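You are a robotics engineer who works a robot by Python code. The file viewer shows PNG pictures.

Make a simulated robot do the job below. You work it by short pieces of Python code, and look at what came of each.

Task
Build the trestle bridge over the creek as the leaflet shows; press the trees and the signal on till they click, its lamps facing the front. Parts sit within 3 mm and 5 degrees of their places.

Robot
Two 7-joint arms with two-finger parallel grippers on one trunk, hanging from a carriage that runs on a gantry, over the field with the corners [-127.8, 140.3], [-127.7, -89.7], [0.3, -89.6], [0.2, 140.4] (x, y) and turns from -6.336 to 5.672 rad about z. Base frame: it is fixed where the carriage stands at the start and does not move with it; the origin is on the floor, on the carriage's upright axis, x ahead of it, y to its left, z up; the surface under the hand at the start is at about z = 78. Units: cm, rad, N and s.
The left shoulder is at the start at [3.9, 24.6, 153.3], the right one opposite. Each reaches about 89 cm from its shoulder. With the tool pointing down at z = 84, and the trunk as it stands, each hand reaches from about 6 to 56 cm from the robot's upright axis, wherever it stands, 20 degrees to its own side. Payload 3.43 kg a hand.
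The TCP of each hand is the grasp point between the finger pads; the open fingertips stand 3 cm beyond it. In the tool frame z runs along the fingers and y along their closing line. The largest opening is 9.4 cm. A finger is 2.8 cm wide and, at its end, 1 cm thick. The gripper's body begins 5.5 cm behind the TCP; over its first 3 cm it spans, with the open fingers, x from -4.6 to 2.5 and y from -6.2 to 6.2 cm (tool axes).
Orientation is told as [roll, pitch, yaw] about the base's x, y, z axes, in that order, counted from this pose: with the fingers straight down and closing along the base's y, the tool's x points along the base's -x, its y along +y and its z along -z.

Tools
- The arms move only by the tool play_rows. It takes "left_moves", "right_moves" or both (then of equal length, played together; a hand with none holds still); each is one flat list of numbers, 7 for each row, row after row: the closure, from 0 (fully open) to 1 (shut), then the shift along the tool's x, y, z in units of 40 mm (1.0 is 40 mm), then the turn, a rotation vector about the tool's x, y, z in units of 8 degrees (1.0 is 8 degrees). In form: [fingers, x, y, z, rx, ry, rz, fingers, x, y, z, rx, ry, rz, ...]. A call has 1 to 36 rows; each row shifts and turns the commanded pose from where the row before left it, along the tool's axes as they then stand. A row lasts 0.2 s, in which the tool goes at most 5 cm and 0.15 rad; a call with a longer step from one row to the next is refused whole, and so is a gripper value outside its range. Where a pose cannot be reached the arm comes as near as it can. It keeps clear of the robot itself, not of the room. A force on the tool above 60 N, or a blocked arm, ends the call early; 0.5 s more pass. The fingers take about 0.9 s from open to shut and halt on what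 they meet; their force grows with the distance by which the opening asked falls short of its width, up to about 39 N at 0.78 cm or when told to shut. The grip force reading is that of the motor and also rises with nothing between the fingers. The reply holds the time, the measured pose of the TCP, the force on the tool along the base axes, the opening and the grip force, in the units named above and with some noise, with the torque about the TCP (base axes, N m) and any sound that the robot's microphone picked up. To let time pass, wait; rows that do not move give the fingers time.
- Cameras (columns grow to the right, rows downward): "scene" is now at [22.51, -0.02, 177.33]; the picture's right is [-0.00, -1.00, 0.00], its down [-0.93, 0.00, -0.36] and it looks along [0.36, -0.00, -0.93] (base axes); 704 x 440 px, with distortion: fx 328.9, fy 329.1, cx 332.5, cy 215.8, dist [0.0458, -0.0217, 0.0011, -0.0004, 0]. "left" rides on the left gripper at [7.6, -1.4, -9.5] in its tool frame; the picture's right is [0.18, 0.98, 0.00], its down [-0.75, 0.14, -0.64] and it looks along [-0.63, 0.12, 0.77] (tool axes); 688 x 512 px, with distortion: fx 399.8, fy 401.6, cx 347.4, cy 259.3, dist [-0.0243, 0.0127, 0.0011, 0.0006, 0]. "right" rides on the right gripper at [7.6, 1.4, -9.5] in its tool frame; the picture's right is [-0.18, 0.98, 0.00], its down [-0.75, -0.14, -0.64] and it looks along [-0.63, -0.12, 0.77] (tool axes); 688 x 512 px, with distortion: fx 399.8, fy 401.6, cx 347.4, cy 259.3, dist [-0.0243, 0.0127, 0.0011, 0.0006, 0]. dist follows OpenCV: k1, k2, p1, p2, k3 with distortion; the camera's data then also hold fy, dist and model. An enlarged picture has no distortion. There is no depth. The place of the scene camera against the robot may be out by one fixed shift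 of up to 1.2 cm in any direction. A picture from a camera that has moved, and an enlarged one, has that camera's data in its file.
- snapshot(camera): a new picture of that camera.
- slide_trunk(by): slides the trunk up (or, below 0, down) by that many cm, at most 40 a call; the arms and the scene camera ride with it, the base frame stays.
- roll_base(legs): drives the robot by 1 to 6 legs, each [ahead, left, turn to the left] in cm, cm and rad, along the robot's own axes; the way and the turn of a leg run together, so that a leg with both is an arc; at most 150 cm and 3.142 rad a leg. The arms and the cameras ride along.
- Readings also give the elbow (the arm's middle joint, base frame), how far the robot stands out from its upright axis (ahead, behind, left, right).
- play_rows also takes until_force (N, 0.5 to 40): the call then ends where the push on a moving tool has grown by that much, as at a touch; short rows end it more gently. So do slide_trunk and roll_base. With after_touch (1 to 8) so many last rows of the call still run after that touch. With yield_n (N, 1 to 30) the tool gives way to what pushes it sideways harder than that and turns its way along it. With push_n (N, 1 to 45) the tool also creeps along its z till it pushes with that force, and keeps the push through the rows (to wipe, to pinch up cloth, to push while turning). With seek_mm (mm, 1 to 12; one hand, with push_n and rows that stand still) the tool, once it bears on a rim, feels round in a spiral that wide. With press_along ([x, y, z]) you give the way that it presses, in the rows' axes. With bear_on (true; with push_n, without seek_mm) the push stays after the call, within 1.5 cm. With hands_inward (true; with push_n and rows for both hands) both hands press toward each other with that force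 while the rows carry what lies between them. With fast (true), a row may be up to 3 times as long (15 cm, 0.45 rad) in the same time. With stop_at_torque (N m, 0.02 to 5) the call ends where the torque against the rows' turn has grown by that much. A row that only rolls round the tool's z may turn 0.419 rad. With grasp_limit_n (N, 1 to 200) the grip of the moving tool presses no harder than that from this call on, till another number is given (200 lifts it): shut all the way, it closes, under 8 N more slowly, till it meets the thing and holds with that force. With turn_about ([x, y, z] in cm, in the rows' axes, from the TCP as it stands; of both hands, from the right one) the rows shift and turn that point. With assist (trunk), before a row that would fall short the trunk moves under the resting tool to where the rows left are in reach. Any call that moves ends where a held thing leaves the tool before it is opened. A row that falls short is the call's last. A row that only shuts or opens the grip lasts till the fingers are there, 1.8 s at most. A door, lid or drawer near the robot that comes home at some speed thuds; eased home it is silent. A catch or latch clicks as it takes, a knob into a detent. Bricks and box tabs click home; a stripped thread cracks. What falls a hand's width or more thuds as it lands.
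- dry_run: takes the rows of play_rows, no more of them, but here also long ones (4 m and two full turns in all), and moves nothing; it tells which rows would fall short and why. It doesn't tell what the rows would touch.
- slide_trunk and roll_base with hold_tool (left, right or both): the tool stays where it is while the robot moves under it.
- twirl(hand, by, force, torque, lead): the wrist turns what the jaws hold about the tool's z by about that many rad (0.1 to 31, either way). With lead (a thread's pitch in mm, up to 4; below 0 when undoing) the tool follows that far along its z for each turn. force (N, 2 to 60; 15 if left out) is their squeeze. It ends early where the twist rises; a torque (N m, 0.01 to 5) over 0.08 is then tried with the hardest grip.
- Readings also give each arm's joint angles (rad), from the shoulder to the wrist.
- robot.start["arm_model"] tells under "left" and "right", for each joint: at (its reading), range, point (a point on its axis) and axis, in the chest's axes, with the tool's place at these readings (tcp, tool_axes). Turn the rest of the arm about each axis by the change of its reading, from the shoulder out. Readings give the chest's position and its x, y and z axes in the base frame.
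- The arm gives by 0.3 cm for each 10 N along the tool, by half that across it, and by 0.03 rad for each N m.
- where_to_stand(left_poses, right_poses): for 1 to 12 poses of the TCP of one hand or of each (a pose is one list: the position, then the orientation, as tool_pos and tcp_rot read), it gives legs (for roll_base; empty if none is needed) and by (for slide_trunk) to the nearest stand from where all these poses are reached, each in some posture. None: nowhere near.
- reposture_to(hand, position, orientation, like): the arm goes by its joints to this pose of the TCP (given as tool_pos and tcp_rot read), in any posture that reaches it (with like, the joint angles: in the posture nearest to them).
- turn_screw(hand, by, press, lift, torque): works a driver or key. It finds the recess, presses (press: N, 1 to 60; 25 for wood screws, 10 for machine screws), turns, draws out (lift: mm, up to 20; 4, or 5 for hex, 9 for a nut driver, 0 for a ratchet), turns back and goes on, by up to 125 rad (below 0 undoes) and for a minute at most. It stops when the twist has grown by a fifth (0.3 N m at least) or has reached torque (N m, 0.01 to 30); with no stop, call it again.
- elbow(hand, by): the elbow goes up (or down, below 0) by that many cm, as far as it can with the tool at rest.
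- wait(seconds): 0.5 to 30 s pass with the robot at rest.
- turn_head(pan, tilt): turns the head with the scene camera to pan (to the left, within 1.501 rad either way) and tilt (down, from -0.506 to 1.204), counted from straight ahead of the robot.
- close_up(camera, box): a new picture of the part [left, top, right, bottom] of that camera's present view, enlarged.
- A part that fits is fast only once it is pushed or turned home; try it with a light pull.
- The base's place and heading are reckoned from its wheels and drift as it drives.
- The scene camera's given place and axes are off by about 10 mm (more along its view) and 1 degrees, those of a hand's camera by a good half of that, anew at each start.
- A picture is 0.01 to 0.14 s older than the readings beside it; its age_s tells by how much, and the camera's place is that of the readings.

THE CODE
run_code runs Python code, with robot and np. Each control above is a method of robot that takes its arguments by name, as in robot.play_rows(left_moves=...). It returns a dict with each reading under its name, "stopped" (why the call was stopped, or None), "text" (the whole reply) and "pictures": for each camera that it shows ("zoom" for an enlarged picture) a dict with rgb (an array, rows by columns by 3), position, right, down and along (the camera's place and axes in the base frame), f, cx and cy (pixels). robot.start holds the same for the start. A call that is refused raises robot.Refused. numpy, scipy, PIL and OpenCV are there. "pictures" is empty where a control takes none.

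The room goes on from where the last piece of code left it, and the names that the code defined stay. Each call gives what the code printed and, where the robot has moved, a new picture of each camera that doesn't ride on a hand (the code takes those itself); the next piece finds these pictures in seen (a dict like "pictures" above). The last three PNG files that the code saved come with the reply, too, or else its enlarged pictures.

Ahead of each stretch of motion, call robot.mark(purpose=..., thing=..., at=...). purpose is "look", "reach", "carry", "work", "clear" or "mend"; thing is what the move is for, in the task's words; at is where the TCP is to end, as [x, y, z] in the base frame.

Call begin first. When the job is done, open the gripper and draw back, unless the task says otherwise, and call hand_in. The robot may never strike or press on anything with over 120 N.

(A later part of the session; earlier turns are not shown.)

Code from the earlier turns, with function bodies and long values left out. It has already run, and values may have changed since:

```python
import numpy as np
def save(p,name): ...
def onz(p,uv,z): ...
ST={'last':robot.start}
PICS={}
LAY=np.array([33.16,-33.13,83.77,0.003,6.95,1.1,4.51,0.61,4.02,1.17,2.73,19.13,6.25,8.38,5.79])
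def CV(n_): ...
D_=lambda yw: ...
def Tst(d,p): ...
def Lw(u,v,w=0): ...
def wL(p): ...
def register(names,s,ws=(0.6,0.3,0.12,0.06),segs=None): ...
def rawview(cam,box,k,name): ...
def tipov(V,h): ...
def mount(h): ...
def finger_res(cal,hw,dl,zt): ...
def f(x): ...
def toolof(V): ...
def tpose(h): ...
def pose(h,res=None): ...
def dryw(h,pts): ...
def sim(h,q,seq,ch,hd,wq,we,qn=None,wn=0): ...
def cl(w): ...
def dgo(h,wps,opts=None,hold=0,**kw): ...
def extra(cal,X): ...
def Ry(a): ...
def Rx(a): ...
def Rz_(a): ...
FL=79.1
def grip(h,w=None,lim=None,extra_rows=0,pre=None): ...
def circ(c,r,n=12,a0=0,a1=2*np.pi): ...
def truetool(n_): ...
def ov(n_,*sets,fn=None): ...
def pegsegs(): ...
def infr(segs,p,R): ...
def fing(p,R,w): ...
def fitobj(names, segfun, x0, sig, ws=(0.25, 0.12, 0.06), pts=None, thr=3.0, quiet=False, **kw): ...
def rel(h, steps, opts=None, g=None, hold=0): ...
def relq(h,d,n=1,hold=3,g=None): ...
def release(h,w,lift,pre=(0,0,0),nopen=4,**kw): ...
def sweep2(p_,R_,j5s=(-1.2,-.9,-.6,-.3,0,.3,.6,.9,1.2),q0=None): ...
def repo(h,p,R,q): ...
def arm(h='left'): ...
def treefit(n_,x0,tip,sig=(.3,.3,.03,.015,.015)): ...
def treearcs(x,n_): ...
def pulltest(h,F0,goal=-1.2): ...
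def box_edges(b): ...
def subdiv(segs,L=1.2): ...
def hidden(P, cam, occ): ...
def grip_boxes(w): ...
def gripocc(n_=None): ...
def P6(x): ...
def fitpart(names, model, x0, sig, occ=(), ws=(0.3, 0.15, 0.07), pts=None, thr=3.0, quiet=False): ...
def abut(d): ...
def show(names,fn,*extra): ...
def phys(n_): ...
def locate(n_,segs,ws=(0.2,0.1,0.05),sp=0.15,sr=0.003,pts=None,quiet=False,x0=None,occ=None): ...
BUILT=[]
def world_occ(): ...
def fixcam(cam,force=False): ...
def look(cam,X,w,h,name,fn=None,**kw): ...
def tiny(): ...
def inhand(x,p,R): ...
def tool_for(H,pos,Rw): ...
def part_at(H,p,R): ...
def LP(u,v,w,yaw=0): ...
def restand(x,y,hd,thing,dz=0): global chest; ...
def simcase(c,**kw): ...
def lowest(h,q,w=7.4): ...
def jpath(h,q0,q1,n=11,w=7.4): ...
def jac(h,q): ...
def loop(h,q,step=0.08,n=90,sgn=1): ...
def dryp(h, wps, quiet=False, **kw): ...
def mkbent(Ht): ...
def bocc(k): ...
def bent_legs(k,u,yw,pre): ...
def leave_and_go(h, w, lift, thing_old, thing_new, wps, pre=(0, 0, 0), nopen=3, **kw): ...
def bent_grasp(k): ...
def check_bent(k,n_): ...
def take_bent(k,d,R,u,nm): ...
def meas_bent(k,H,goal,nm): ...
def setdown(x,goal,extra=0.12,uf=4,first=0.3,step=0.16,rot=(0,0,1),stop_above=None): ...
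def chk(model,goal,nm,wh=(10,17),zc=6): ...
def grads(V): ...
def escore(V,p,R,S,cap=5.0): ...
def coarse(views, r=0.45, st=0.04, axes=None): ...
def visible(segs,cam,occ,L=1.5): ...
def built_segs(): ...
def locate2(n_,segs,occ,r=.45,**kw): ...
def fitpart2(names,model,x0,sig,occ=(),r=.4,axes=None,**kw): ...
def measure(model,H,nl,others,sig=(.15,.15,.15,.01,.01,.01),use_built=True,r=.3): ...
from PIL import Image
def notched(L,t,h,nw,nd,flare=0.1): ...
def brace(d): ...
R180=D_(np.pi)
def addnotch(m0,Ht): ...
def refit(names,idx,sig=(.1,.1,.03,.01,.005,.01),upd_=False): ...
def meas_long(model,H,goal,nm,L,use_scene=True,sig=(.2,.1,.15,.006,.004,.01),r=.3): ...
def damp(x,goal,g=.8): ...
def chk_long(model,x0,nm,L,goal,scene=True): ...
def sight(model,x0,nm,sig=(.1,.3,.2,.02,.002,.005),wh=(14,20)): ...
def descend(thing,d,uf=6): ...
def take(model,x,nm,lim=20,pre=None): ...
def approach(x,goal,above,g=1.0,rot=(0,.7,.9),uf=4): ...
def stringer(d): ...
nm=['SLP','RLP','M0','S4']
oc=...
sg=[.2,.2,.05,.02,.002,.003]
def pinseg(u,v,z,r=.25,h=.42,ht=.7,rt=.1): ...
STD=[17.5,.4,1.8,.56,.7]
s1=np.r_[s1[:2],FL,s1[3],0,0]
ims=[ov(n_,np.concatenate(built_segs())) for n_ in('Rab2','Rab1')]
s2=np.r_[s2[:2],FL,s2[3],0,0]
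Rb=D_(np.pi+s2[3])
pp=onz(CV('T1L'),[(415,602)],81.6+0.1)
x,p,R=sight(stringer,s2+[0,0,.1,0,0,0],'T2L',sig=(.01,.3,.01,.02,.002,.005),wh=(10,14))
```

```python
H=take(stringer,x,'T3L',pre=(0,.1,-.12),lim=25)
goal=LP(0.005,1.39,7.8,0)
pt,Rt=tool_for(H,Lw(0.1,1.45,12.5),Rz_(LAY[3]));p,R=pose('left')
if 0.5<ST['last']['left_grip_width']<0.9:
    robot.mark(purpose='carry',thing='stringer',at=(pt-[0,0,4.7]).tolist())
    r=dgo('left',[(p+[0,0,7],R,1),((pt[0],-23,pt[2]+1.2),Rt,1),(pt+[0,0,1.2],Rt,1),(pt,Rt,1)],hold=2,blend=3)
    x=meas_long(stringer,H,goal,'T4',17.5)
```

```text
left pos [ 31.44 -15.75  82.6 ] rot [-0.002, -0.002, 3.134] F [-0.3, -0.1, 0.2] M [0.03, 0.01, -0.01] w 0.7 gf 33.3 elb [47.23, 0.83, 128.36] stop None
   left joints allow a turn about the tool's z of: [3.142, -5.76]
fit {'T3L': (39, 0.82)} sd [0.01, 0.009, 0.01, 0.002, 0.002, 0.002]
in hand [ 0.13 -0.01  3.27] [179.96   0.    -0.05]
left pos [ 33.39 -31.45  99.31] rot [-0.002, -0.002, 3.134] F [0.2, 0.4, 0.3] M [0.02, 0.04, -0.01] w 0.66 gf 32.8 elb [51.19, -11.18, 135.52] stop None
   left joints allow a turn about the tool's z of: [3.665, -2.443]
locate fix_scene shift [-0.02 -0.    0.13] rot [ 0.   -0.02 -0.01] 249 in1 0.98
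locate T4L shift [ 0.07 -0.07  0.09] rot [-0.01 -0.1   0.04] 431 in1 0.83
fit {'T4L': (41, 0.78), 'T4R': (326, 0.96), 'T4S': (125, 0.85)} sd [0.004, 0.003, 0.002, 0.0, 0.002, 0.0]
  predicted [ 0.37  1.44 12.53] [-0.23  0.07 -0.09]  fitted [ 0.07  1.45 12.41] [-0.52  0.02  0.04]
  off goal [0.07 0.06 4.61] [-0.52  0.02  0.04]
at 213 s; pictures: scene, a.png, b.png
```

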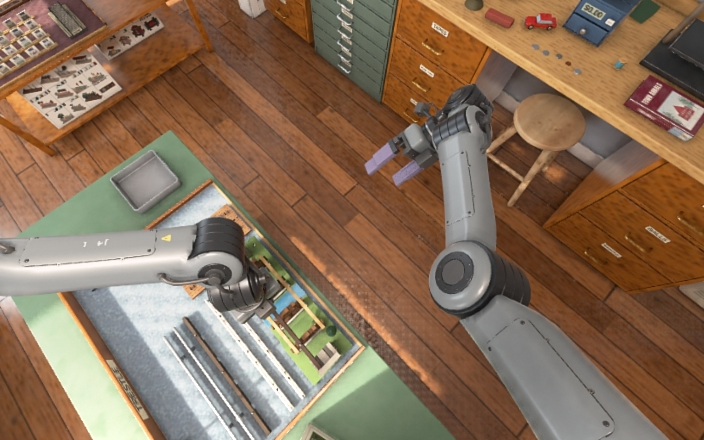

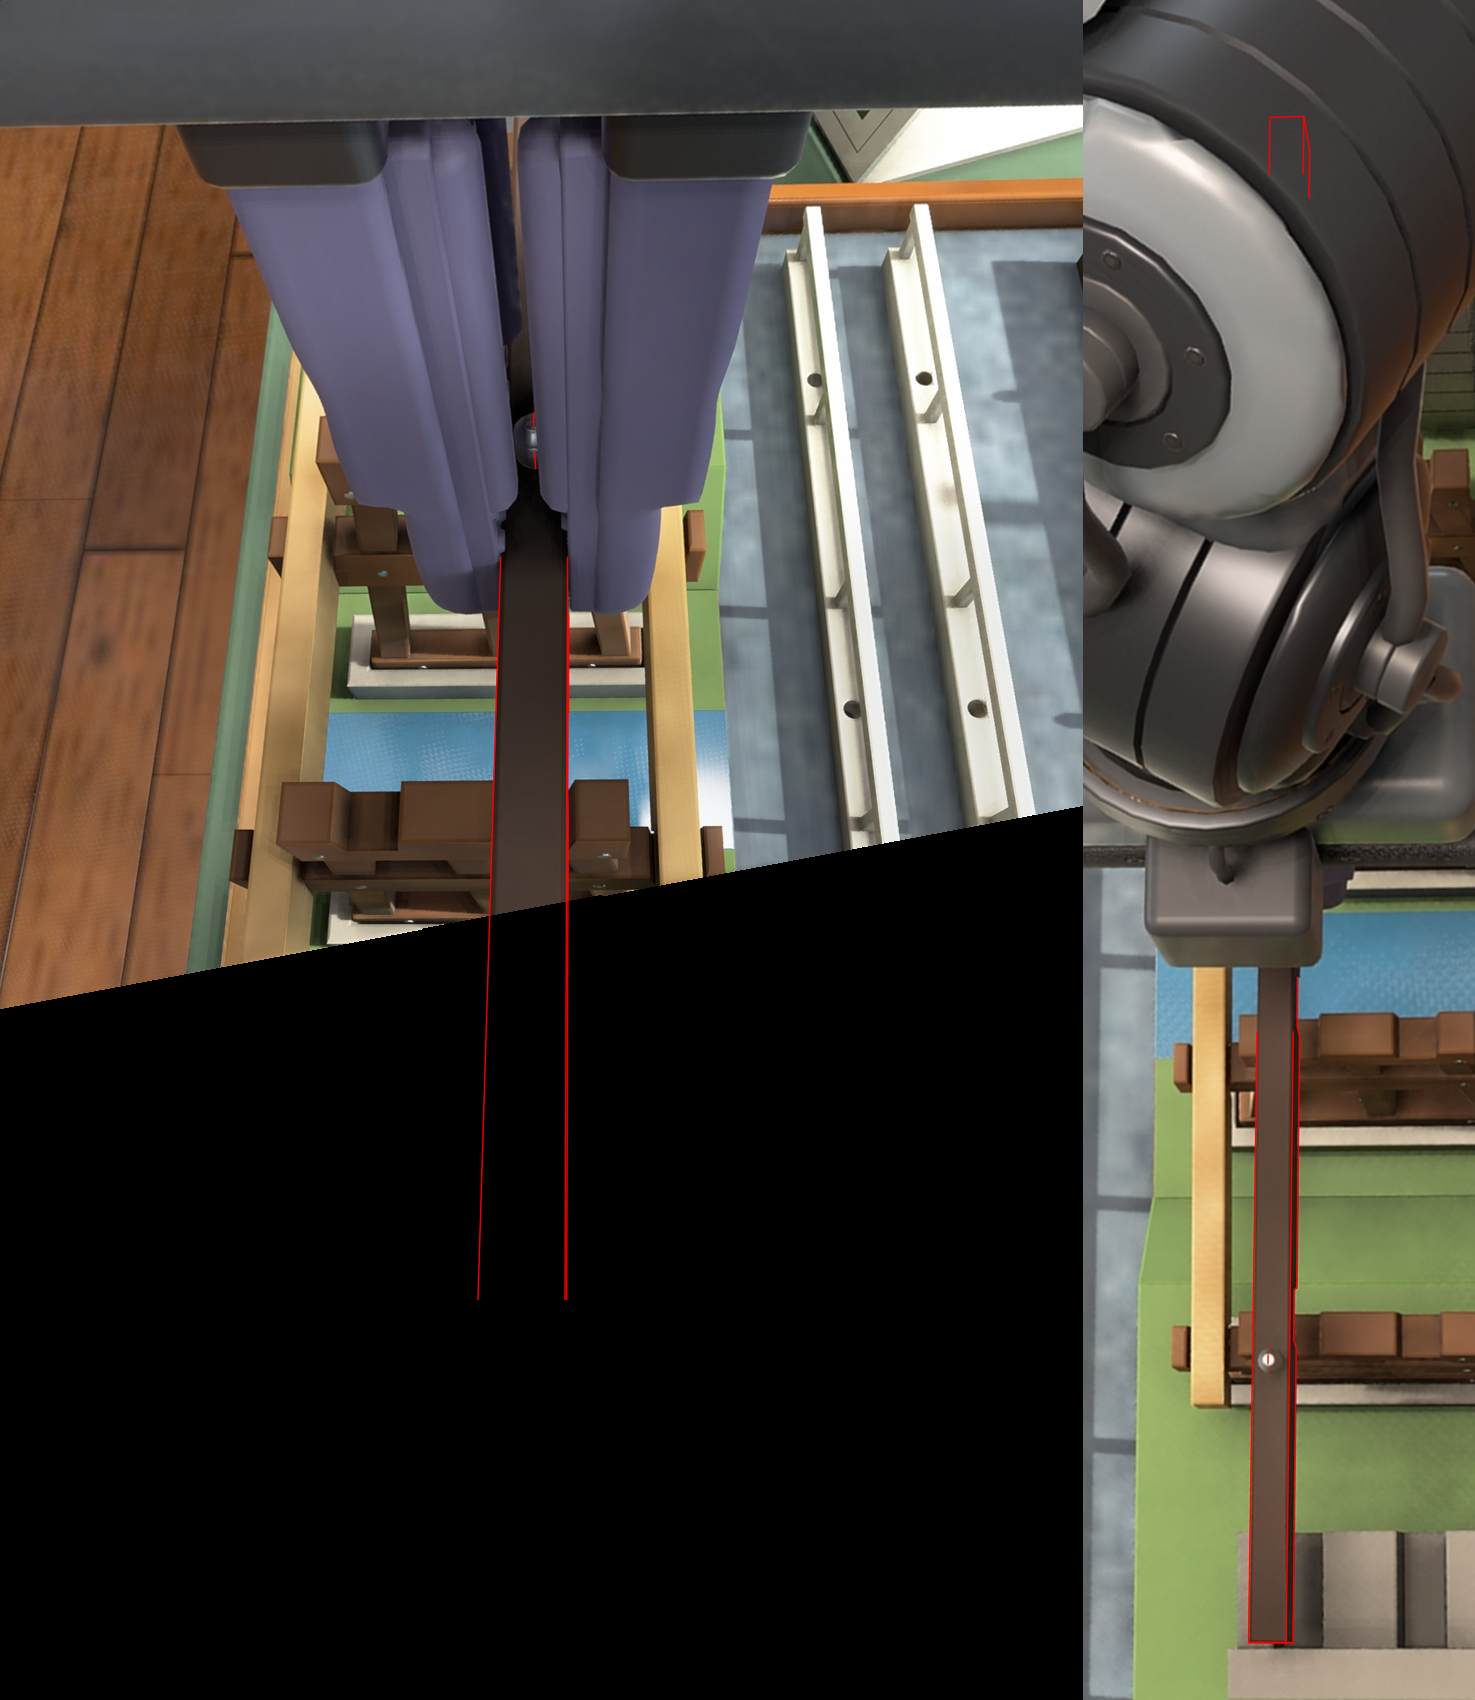

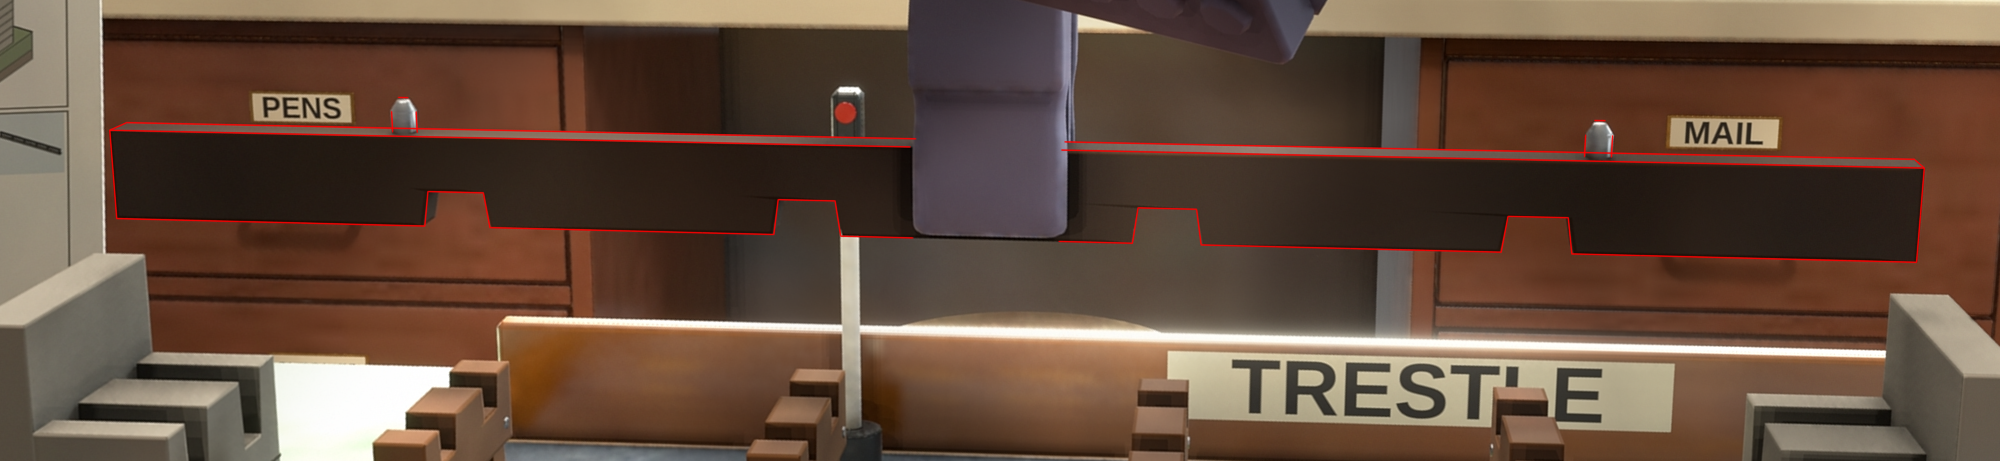

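```python
H=inhand(x,*truetool('T4L'))
xx=x.copy();xx[0]-=0.08
r=approach(xx,goal,3.72,g=1.0,rot=(0,.7,.95))
def ends(x,nm,L=17.5,fn='a.png'):
    a,B=P6(x);ims=[]
    for s in(-1,1):look('right',a+B@[s*L,0,0.2],4,4,nm+'e%d'%s,px=600);ims.append(PICS[nm+'e%d'%s]['rgb'])
    look('scene',a+B@[-L,0,0.5],4,4,nm+'es',px=600);ims.append(PICS[nm+'es']['rgb'])
    Image.fromarray(np.hstack(ims)).save(fn)
x=meas_long(stringer,H,goal,'T5',17.5,r=.15);ends(x,'T5')
```

```text
correct [ 0.01 -0.05] down 0.89 turn [-0.   -0.03  0.49]
left pos [ 33.47 -31.54  98.3 ] rot [-0.001, -0.003, -3.132] F [0.2, -0.2, -0.5] M [-0.04, 0.02, 0.0] w 0.66 gf 32.8 elb [51.25, -10.85, 134.55] stop None
   left joints allow a turn about the tool's z of: [3.665, -2.618]
   moved [ 0.02 -0.07 -0.69]
locate fix_scene shift [-0.01 -0.    0.04] rot [-0. -0.  0.] 245 in1 1.00
locate T5L shift [ 0.1  -0.08 -0.1 ] rot [-0.02 -0.03  0.03] 424 in1 0.84
fit {'T5L': (41, 0.76), 'T5R': (335, 0.95), 'T5S': (124, 0.81)} sd [0.005, 0.004, 0.002, 0.0, 0.002, 0.0]
  predicted [ 0.11  1.36 11.54] [0.48 0.03 0.07]  fitted [ 0.1   1.36 11.55] [ 0.44 -0.01  0.03]
  off goal [ 0.1  -0.03  3.75] [ 0.44 -0.01  0.03]
at 214 s; pictures: scene, b.png, a.png
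```

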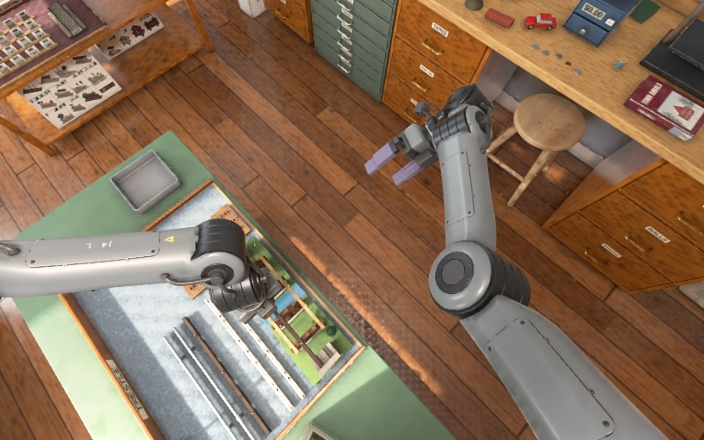

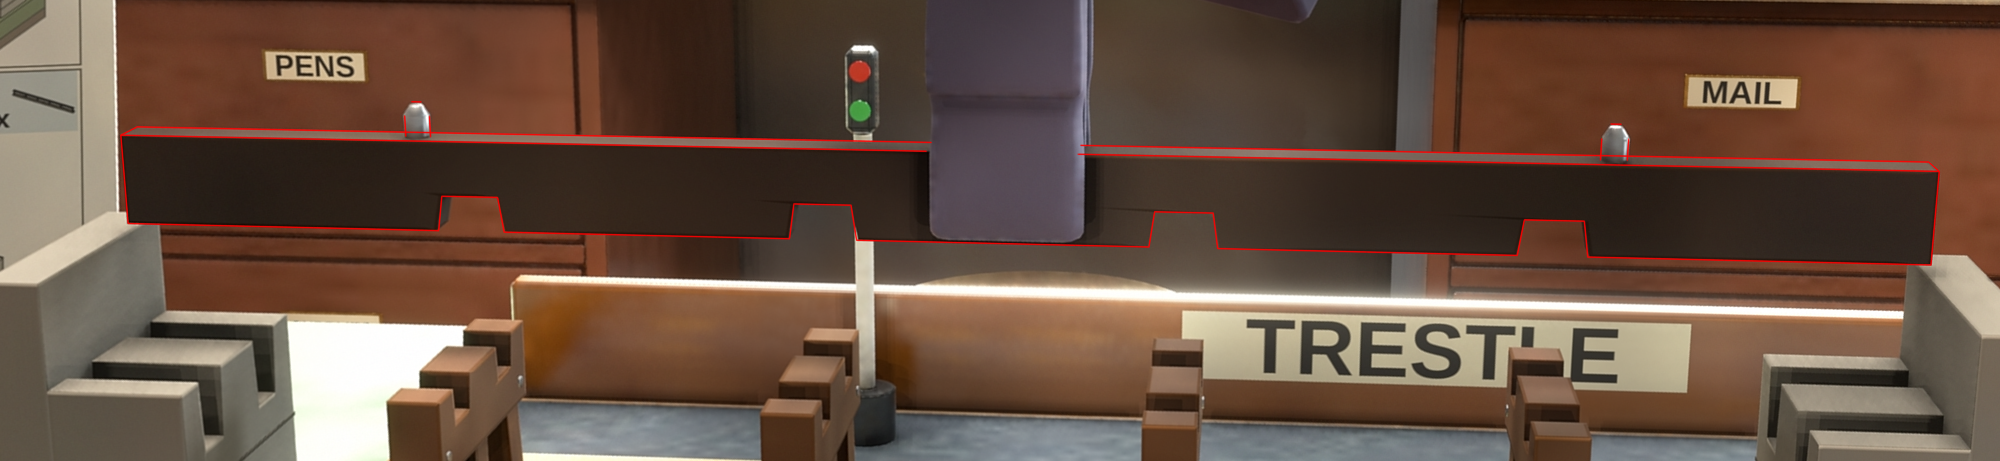

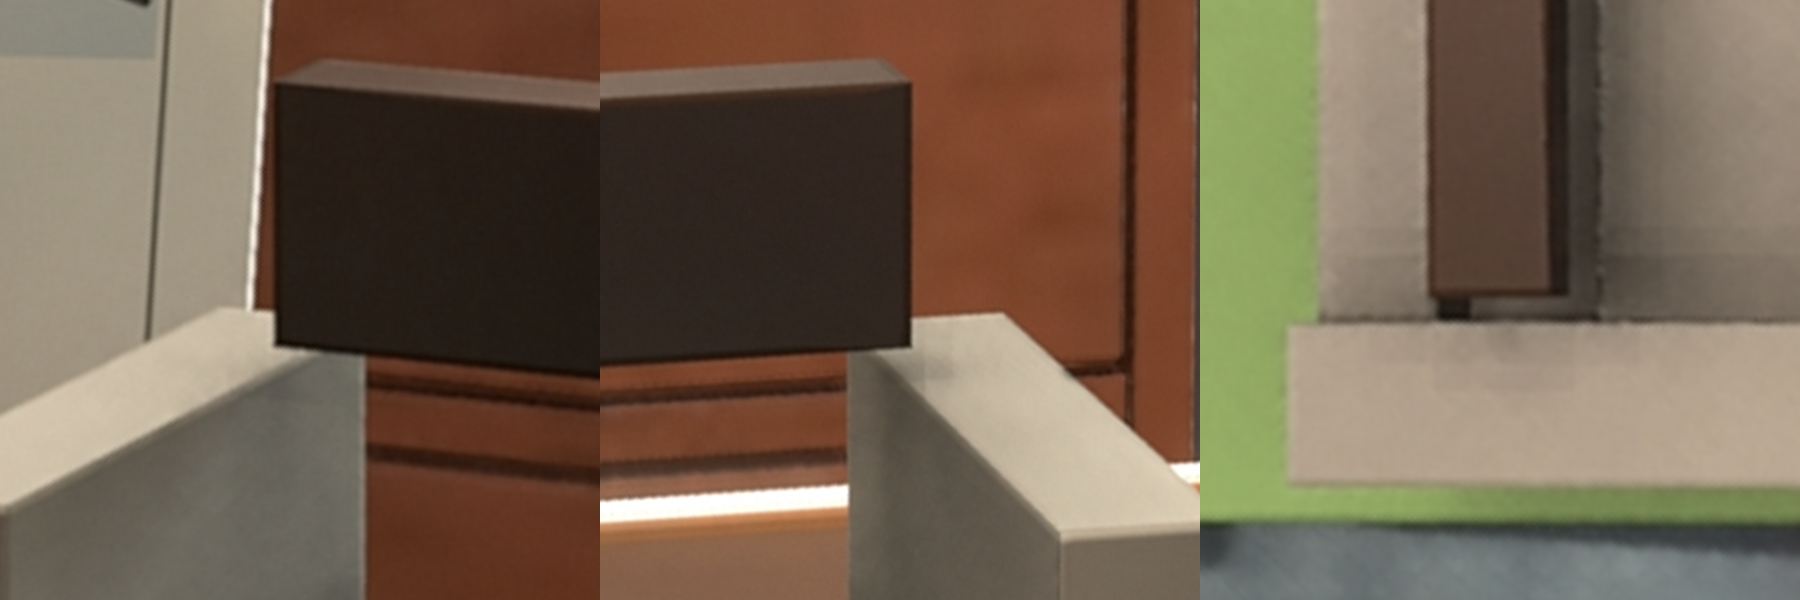

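```python
H=inhand(x,*truetool('T5L'))
r=rel('left',[([-0.08,0.03,-0.14],1,[0,0,np.radians(-.3)])],hold=2)
x=meas_long(stringer,H,goal,'T6',17.5,r=.15);ends(x,'T6')
```

```text
left pos [ 33.42 -31.53  98.34] rot [-0.003, -0.002, -3.141] F [-0.5, 0.7, 0.7] M [0.03, 0.0, 0.02] w 0.66 gf 33.1 elb [51.25, -10.85, 134.55] stop None
   left joints allow a turn about the tool's z of: [3.665, -2.618]
   moved [-0.09  0.15 -0.14]
locate T6L shift [ 0.08 -0.2  -0.03] rot [ 0.06 -0.2   0.03] 427 in1 0.83
fit {'T6L': (37, 0.84), 'T6R': (331, 0.96), 'T6S': (126, 0.81)} sd [0.004, 0.003, 0.002, 0.0, 0.002, 0.0]
  predicted [ 0.02  1.41 11.47] [-0.01 -0.02  0.02]  fitted [ 0.04  1.42 11.46] [-0.03  0.03  0.03]
  off goal [0.03 0.03 3.66] [-0.03  0.03  0.03]
at 215 s; pictures: scene, b.png, a.png
```

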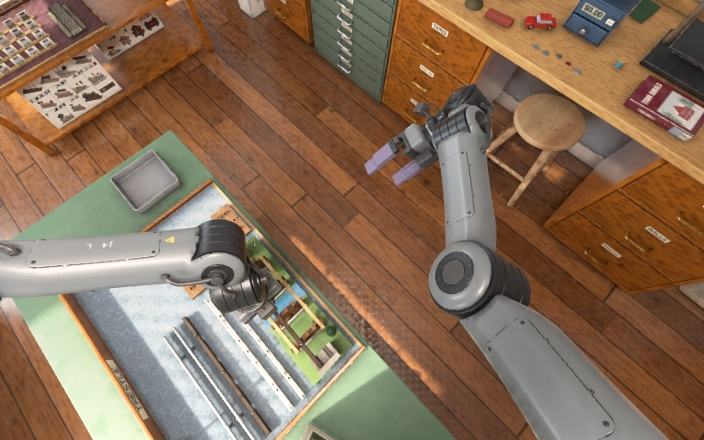

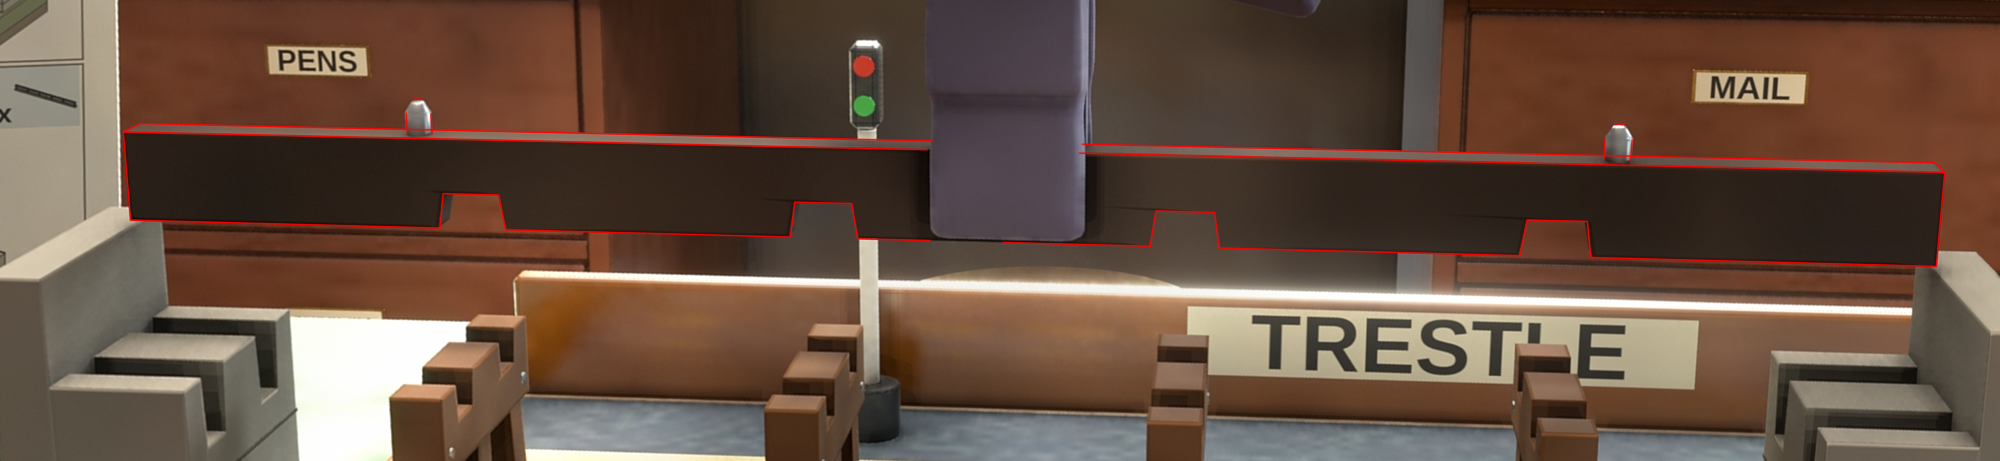

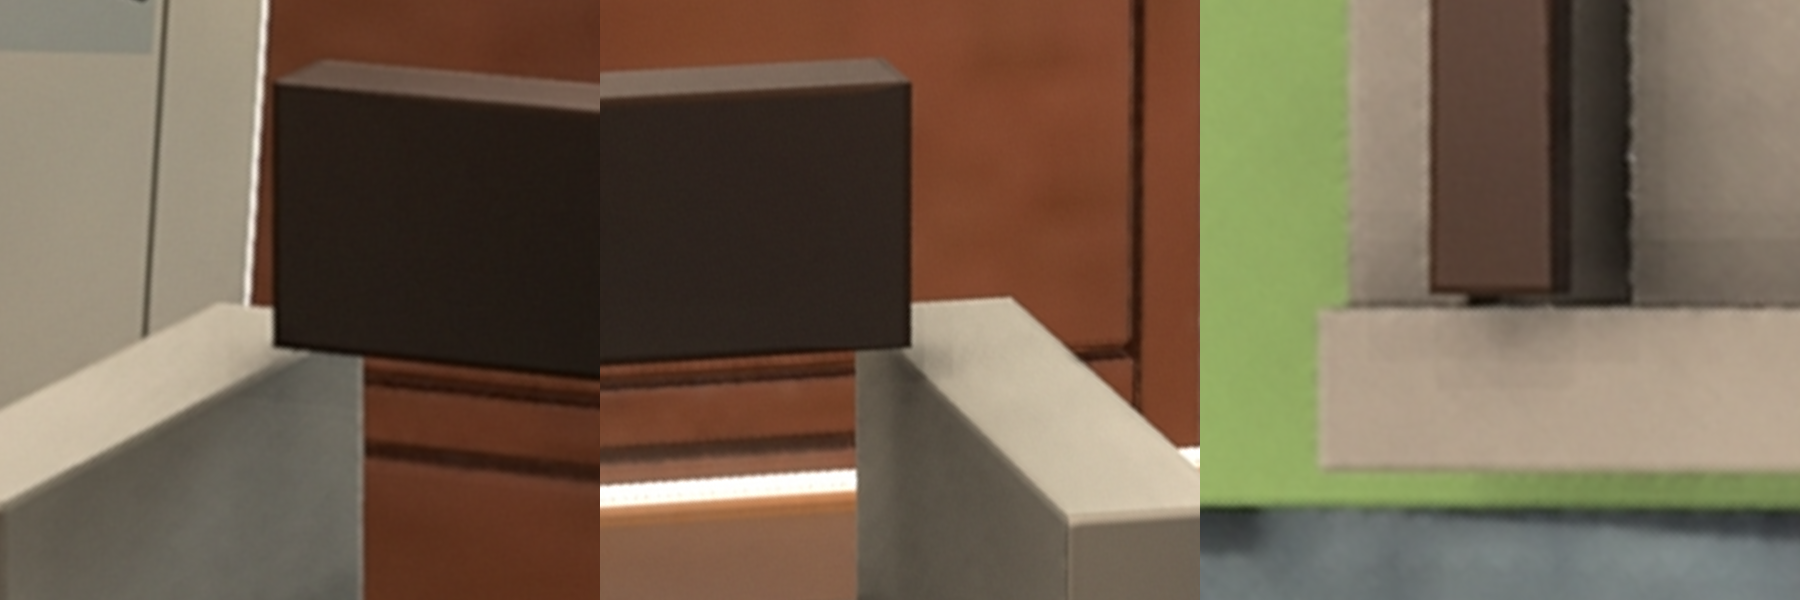

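```python
H=inhand(x,*truetool('T6L'))
r=rel('left',[([-0.01,-0.01,-0.6],4)],{'until_force':3},hold=1)
x=meas_long(stringer,H,goal,'T7',17.5,r=.15);ends(x,'T7')
```

```text
left pos [ 33.6  -31.57  97.89] rot [-0.002, 0.011, -3.138] F [-0.2, 0.6, 1.6] M [0.04, -0.41, 0.08] w 0.66 gf 33.0 elb [50.71, -11.01, 134.3] stop None
   left joints allow a turn about the tool's z of: [3.665, -2.618]
   moved [ 0.16 -0.23 -0.49]
locate fix_right shift [-0.    0.01 -0.  ] rot [-0.01 -0.   -0.  ] 314 in1 0.84
locate fix_scene shift [-0.    0.    0.02] rot [ 0.   -0.01  0.  ] 240 in1 0.99
locate T7L shift [ 0.05 -0.08 -0.01] rot [-0.03 -0.04  0.11] 428 in1 0.84
fit {'T7L': (41, 0.8), 'T7R': (326, 0.96), 'T7S': (118, 0.81)} sd [0.004, 0.004, 0.002, 0.0, 0.002, 0.0]
  predicted [ 0.19  1.28 11.  ] [ 0.08  0.02 -0.67]  fitted [ 0.18  1.28 11.01] [ 0.21 -0.05 -1.  ]
  off goal [ 0.17 -0.11  3.21] [ 0.21 -0.05 -1.  ]
at 216 s; pictures: scene, b.png, a.png
```

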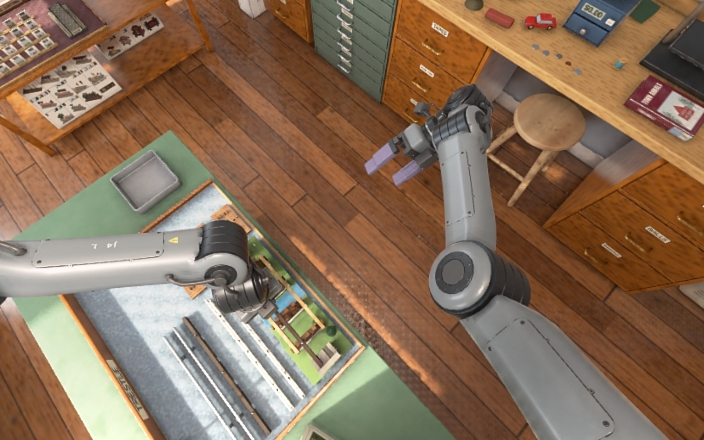

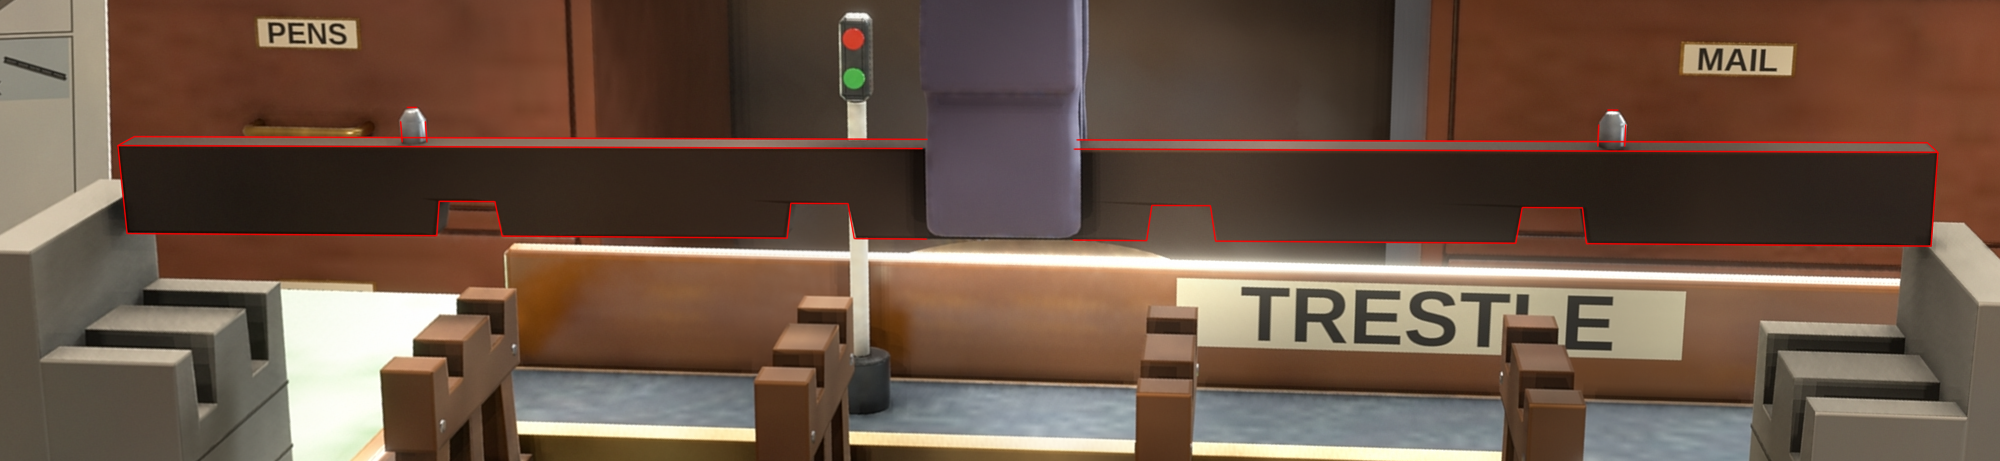

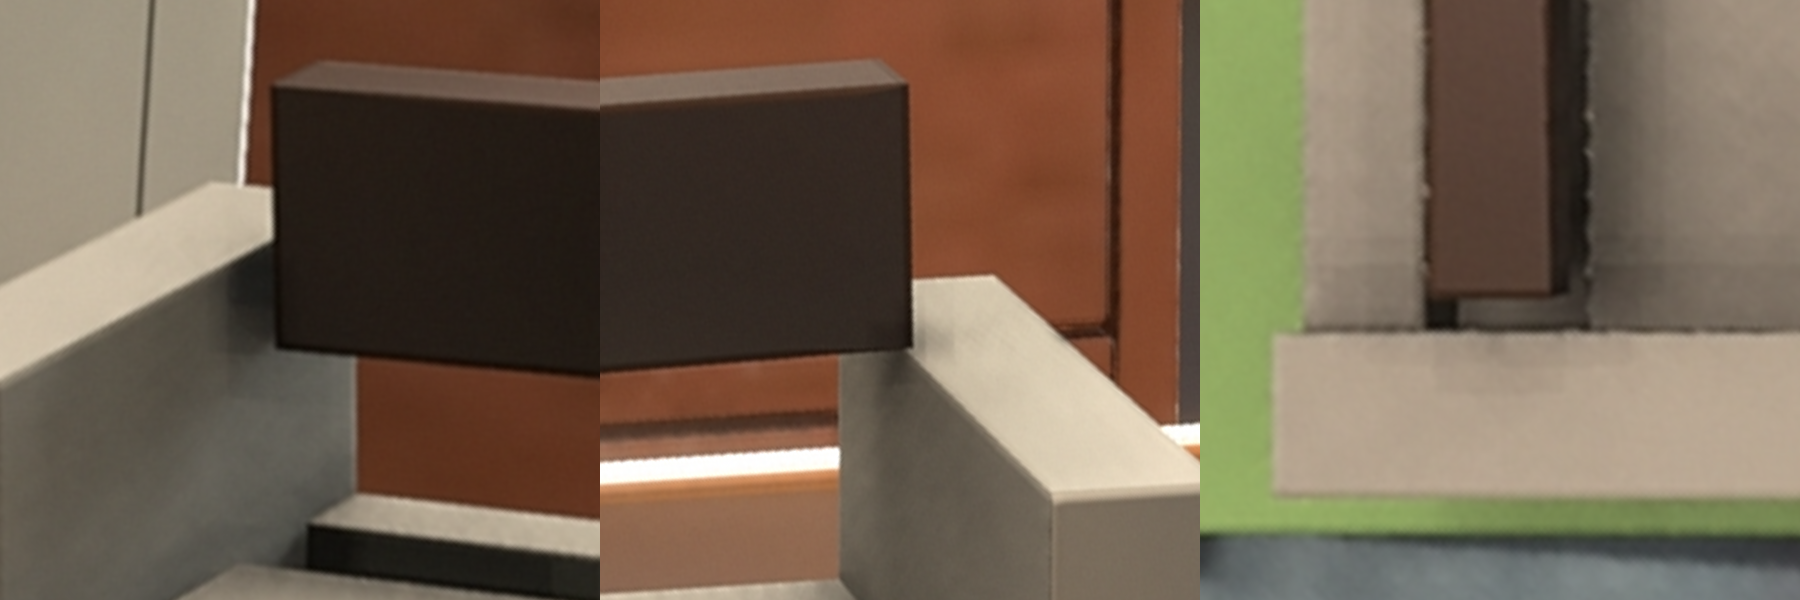

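```python
robot.mark(purpose='mend',thing='stringer',at=(pose('left')[0]+[-.07,0,.25]).tolist())
r=rel('left',[([-0.07,0.04,0.25],2)],hold=2)
x=meas_long(stringer,H,goal,'T8',17.5,r=.15);ends(x,'T8')
```

```text
left pos [ 33.56 -31.66  97.95] rot [-0.002, 0.0, -3.141] F [-0.1, 0.4, -0.7] M [-0.01, -0.02, 0.03] w 0.66 gf 32.9 elb [51.01, -11.32, 134.58] stop None
   left joints allow a turn about the tool's z of: [3.665, -2.618]
   moved [-0.25  0.1   0.05]
locate T8L shift [ 0.19 -0.1   0.04] rot [ 0.01 -0.08  0.1 ] 429 in1 0.82
fit {'T8L': (39, 0.77), 'T8R': (326, 0.97), 'T8S': (123, 0.8)} sd [0.004, 0.004, 0.002, 0.0, 0.002, 0.0]
  predicted [ 0.06  1.36 11.09] [-0.07  0.04 -0.12]  fitted [ 0.06  1.36 11.09] [ 0.02  0.01 -0.45]
  off goal [ 0.05 -0.03  3.29] [ 0.02  0.01 -0.45]
at 217 s; pictures: scene, b.png, a.png
```

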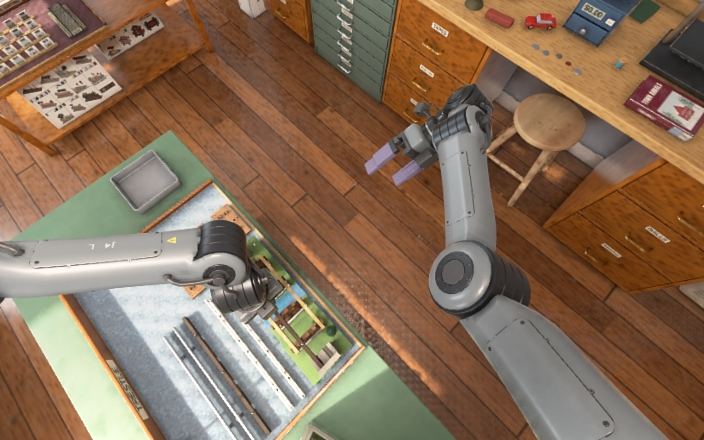

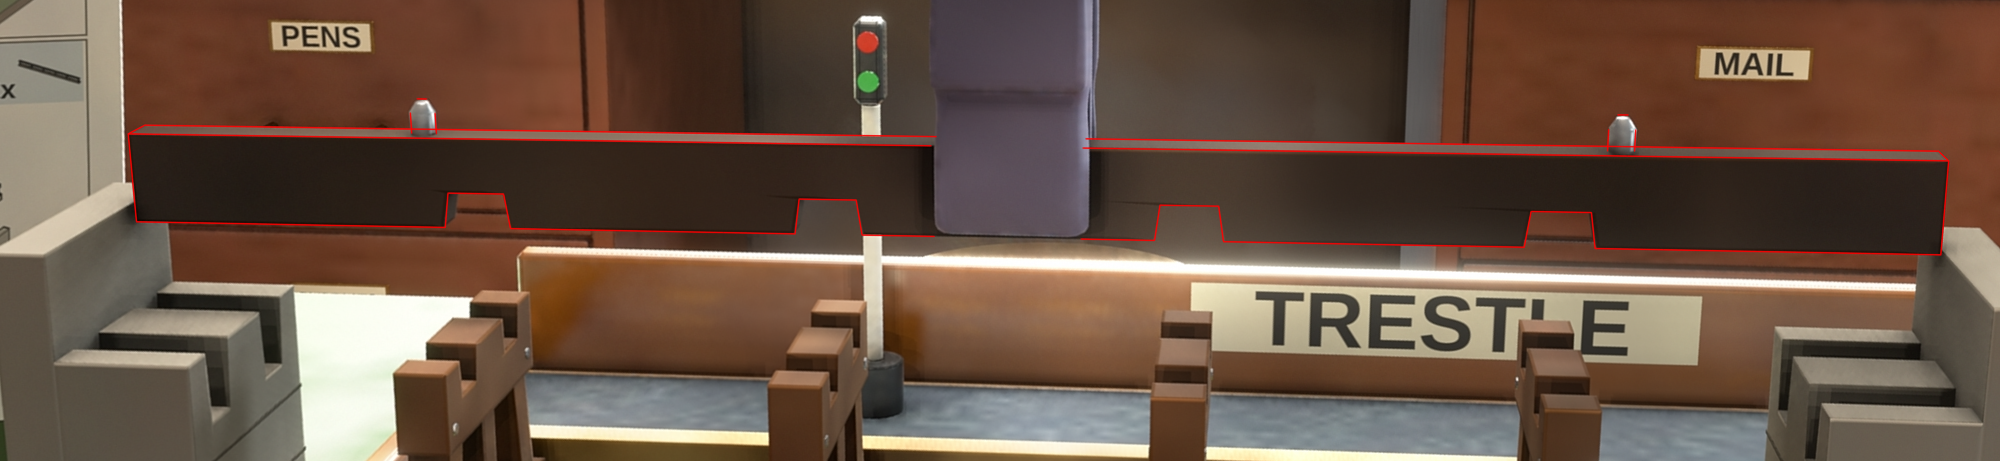

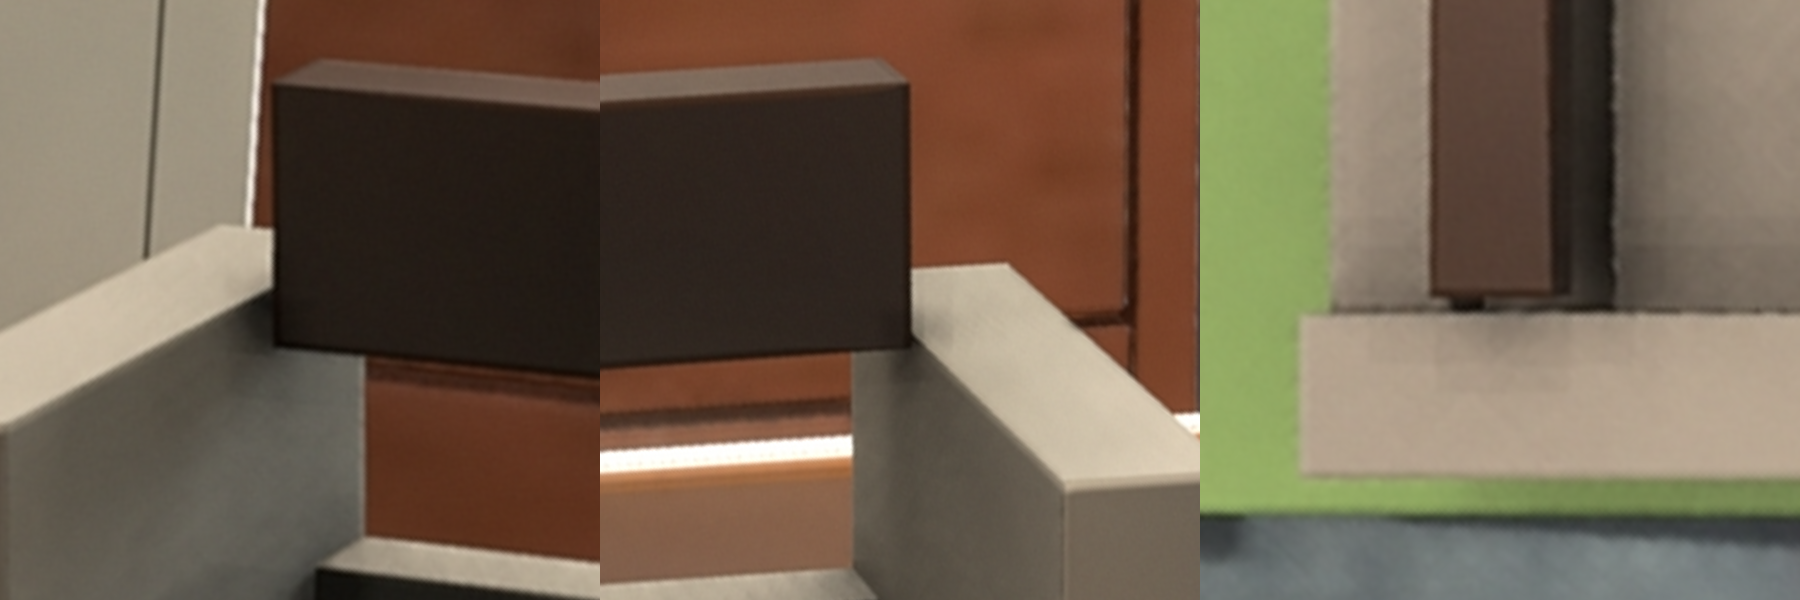

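```python
H=inhand(x,*truetool('T8L'))
robot.mark(purpose='carry',thing='stringer',at=(pose('left')[0]+[0,0,-3.3]).tolist())
r=rel('left',[([-0.03,0.01,-0.3],2,[0,np.radians(.3),0]),([0,0,-1.35],5)],{'until_force':3},hold=1)
x=meas_long(stringer,H,goal,'T9',17.5,r=.15);ends(x,'T9')
```

```text
left pos [ 33.36 -31.51  96.39] rot [-0.002, -0.002, 3.141] F [0.5, 0.3, 0.4] M [0.02, 0.01, -0.01] w 0.66 gf 33.2 elb [50.32, -11.13, 133.84] stop None
   left joints allow a turn about the tool's z of: [3.665, -2.618]
   moved [ 0.01  0.02 -1.54]
locate T9L shift [ 0.06 -0.13 -0.04] rot [ 0.   -0.08 -0.04] 446 in1 0.84
fit {'T9L': (39, 0.79), 'T9R': (326, 0.92), 'T9S': (124, 0.84)} sd [0.004, 0.004, 0.002, 0.0, 0.002, 0.0]
  predicted [-0.08  1.36  9.48] [ 0.01  0.01 -0.25]  fitted [-0.08  1.36  9.49] [-0.07 -0.06 -0.27]
  off goal [-0.08 -0.03  1.69] [-0.07 -0.06 -0.27]
at 219 s; pictures: scene, b.png, a.png
```

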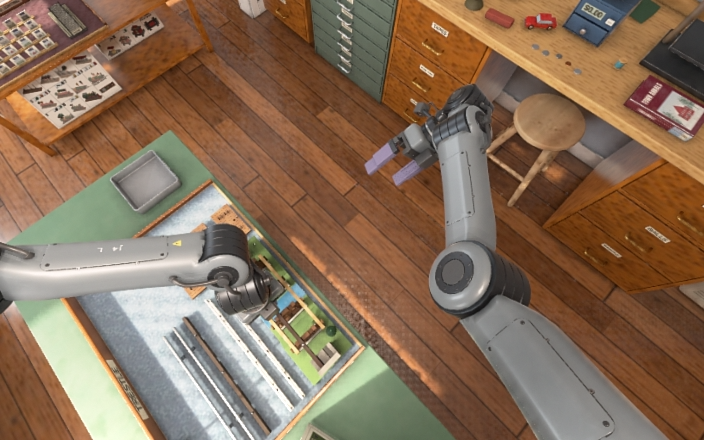

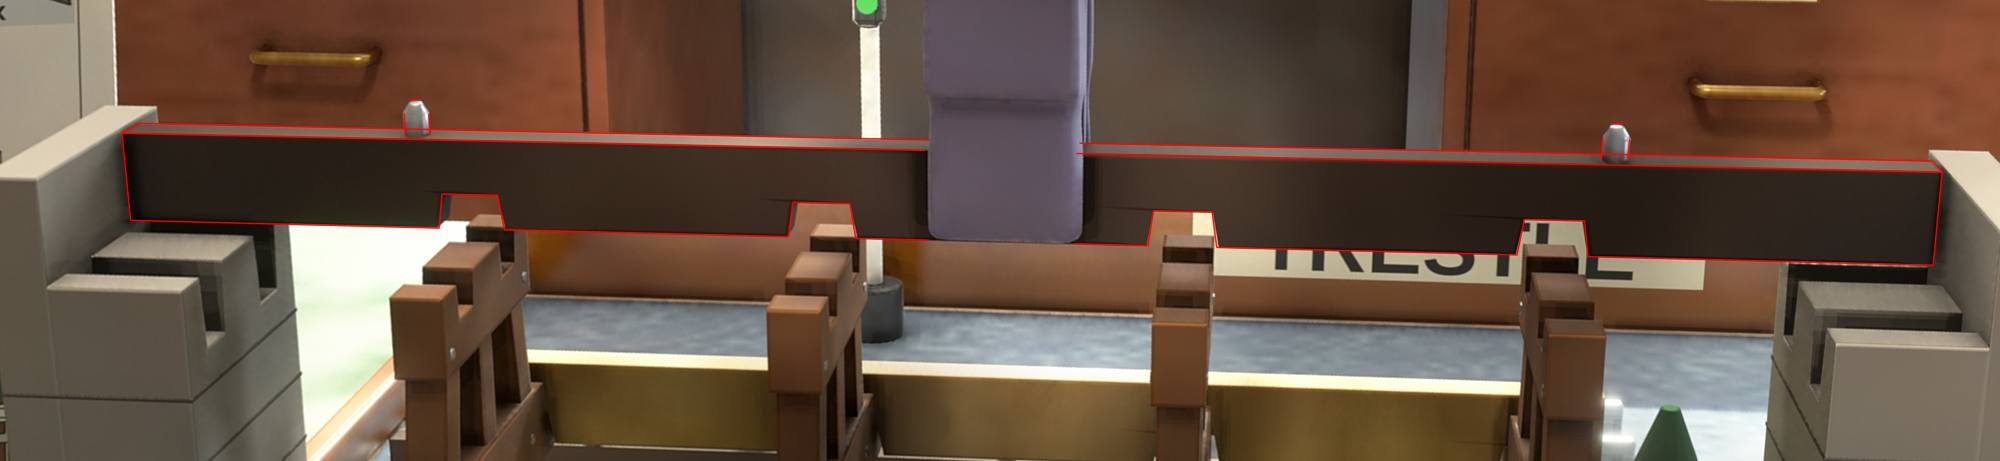

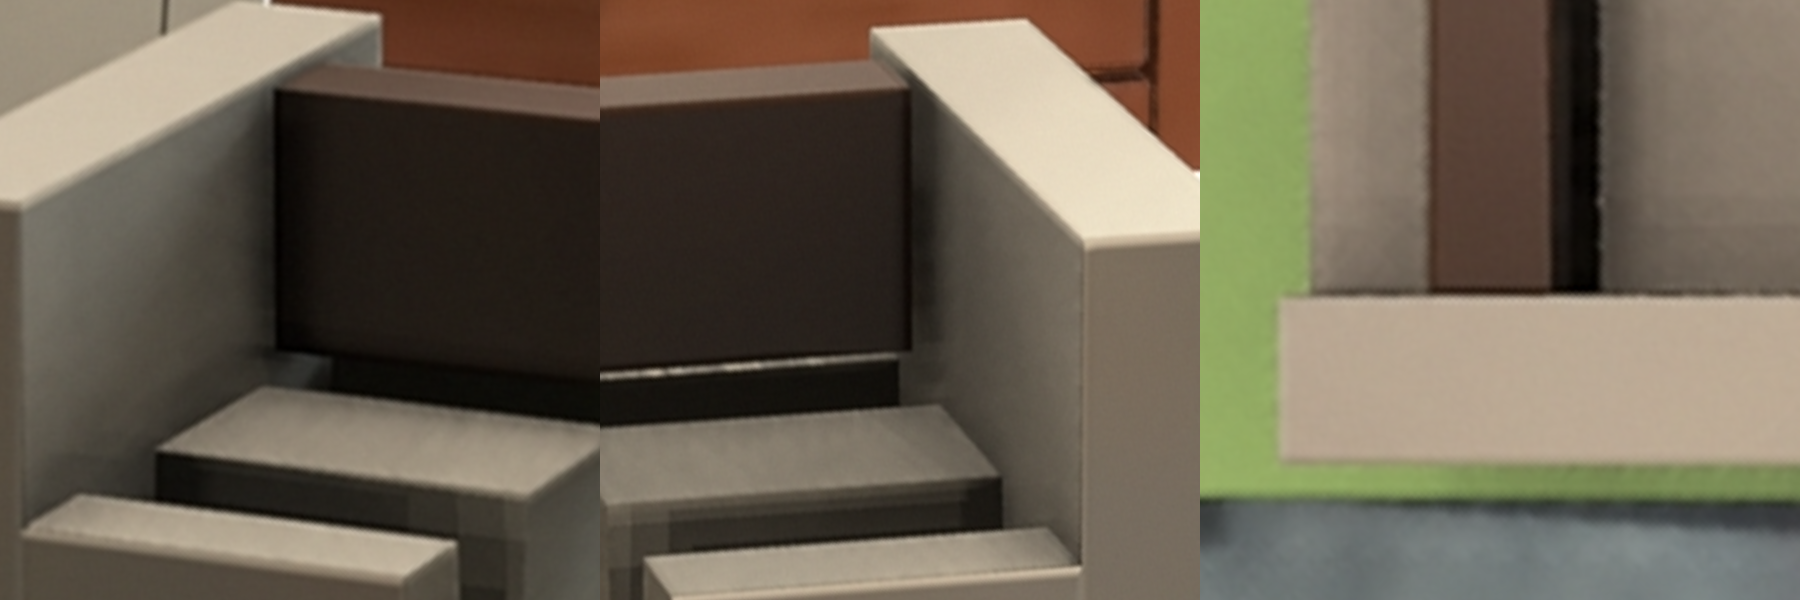

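```python
H=inhand(x,*truetool('T9L'))
r=rel('left',[([0.09,0.02,-0.15],1,[0,np.radians(.15),0]),([0,0,-1.65],9)],{'until_force':3.5},hold=1)
x=chk_long(stringer,part_at(H,*pose('left')),'T10',17.5,goal);ends(x,'T10')
```

```text
left pos [ 33.3  -31.55  94.52] rot [0.003, -0.006, -3.141] F [-1.1, -0.4, -0.3] M [0.01, 0.01, 0.01] w 0.66 gf 33.3 elb [50.44, -11.31, 133.14] stop stopped in row 11 (left hand): the force on the tool changed by as much as was asked; the commanded pose now lies on the row's line, as far along as the tool got
   left joints allow a turn about the tool's z of: [3.665, -2.793] | stopped in row 11 (left hand): the force on the tool changed by as much as was asked; the commanded pose now lies on the row's line, as far along as the tool got
   moved [-0.07 -0.02 -1.56]
locate fix_scene shift [ 0.01  0.   -0.07] rot [-0.    0.01  0.  ] 241 in1 0.98
fit {'T10R': (250, 0.97), 'T10S': (112, 0.79)} sd [0.009, 0.008, 0.003, 0.001, 0.003, 0.0]
off goal [-0.05 -0.04  0.  ] [ 0.04 -0.41  0.01]
at 222 s; pictures: scene, b.png, a.png
```

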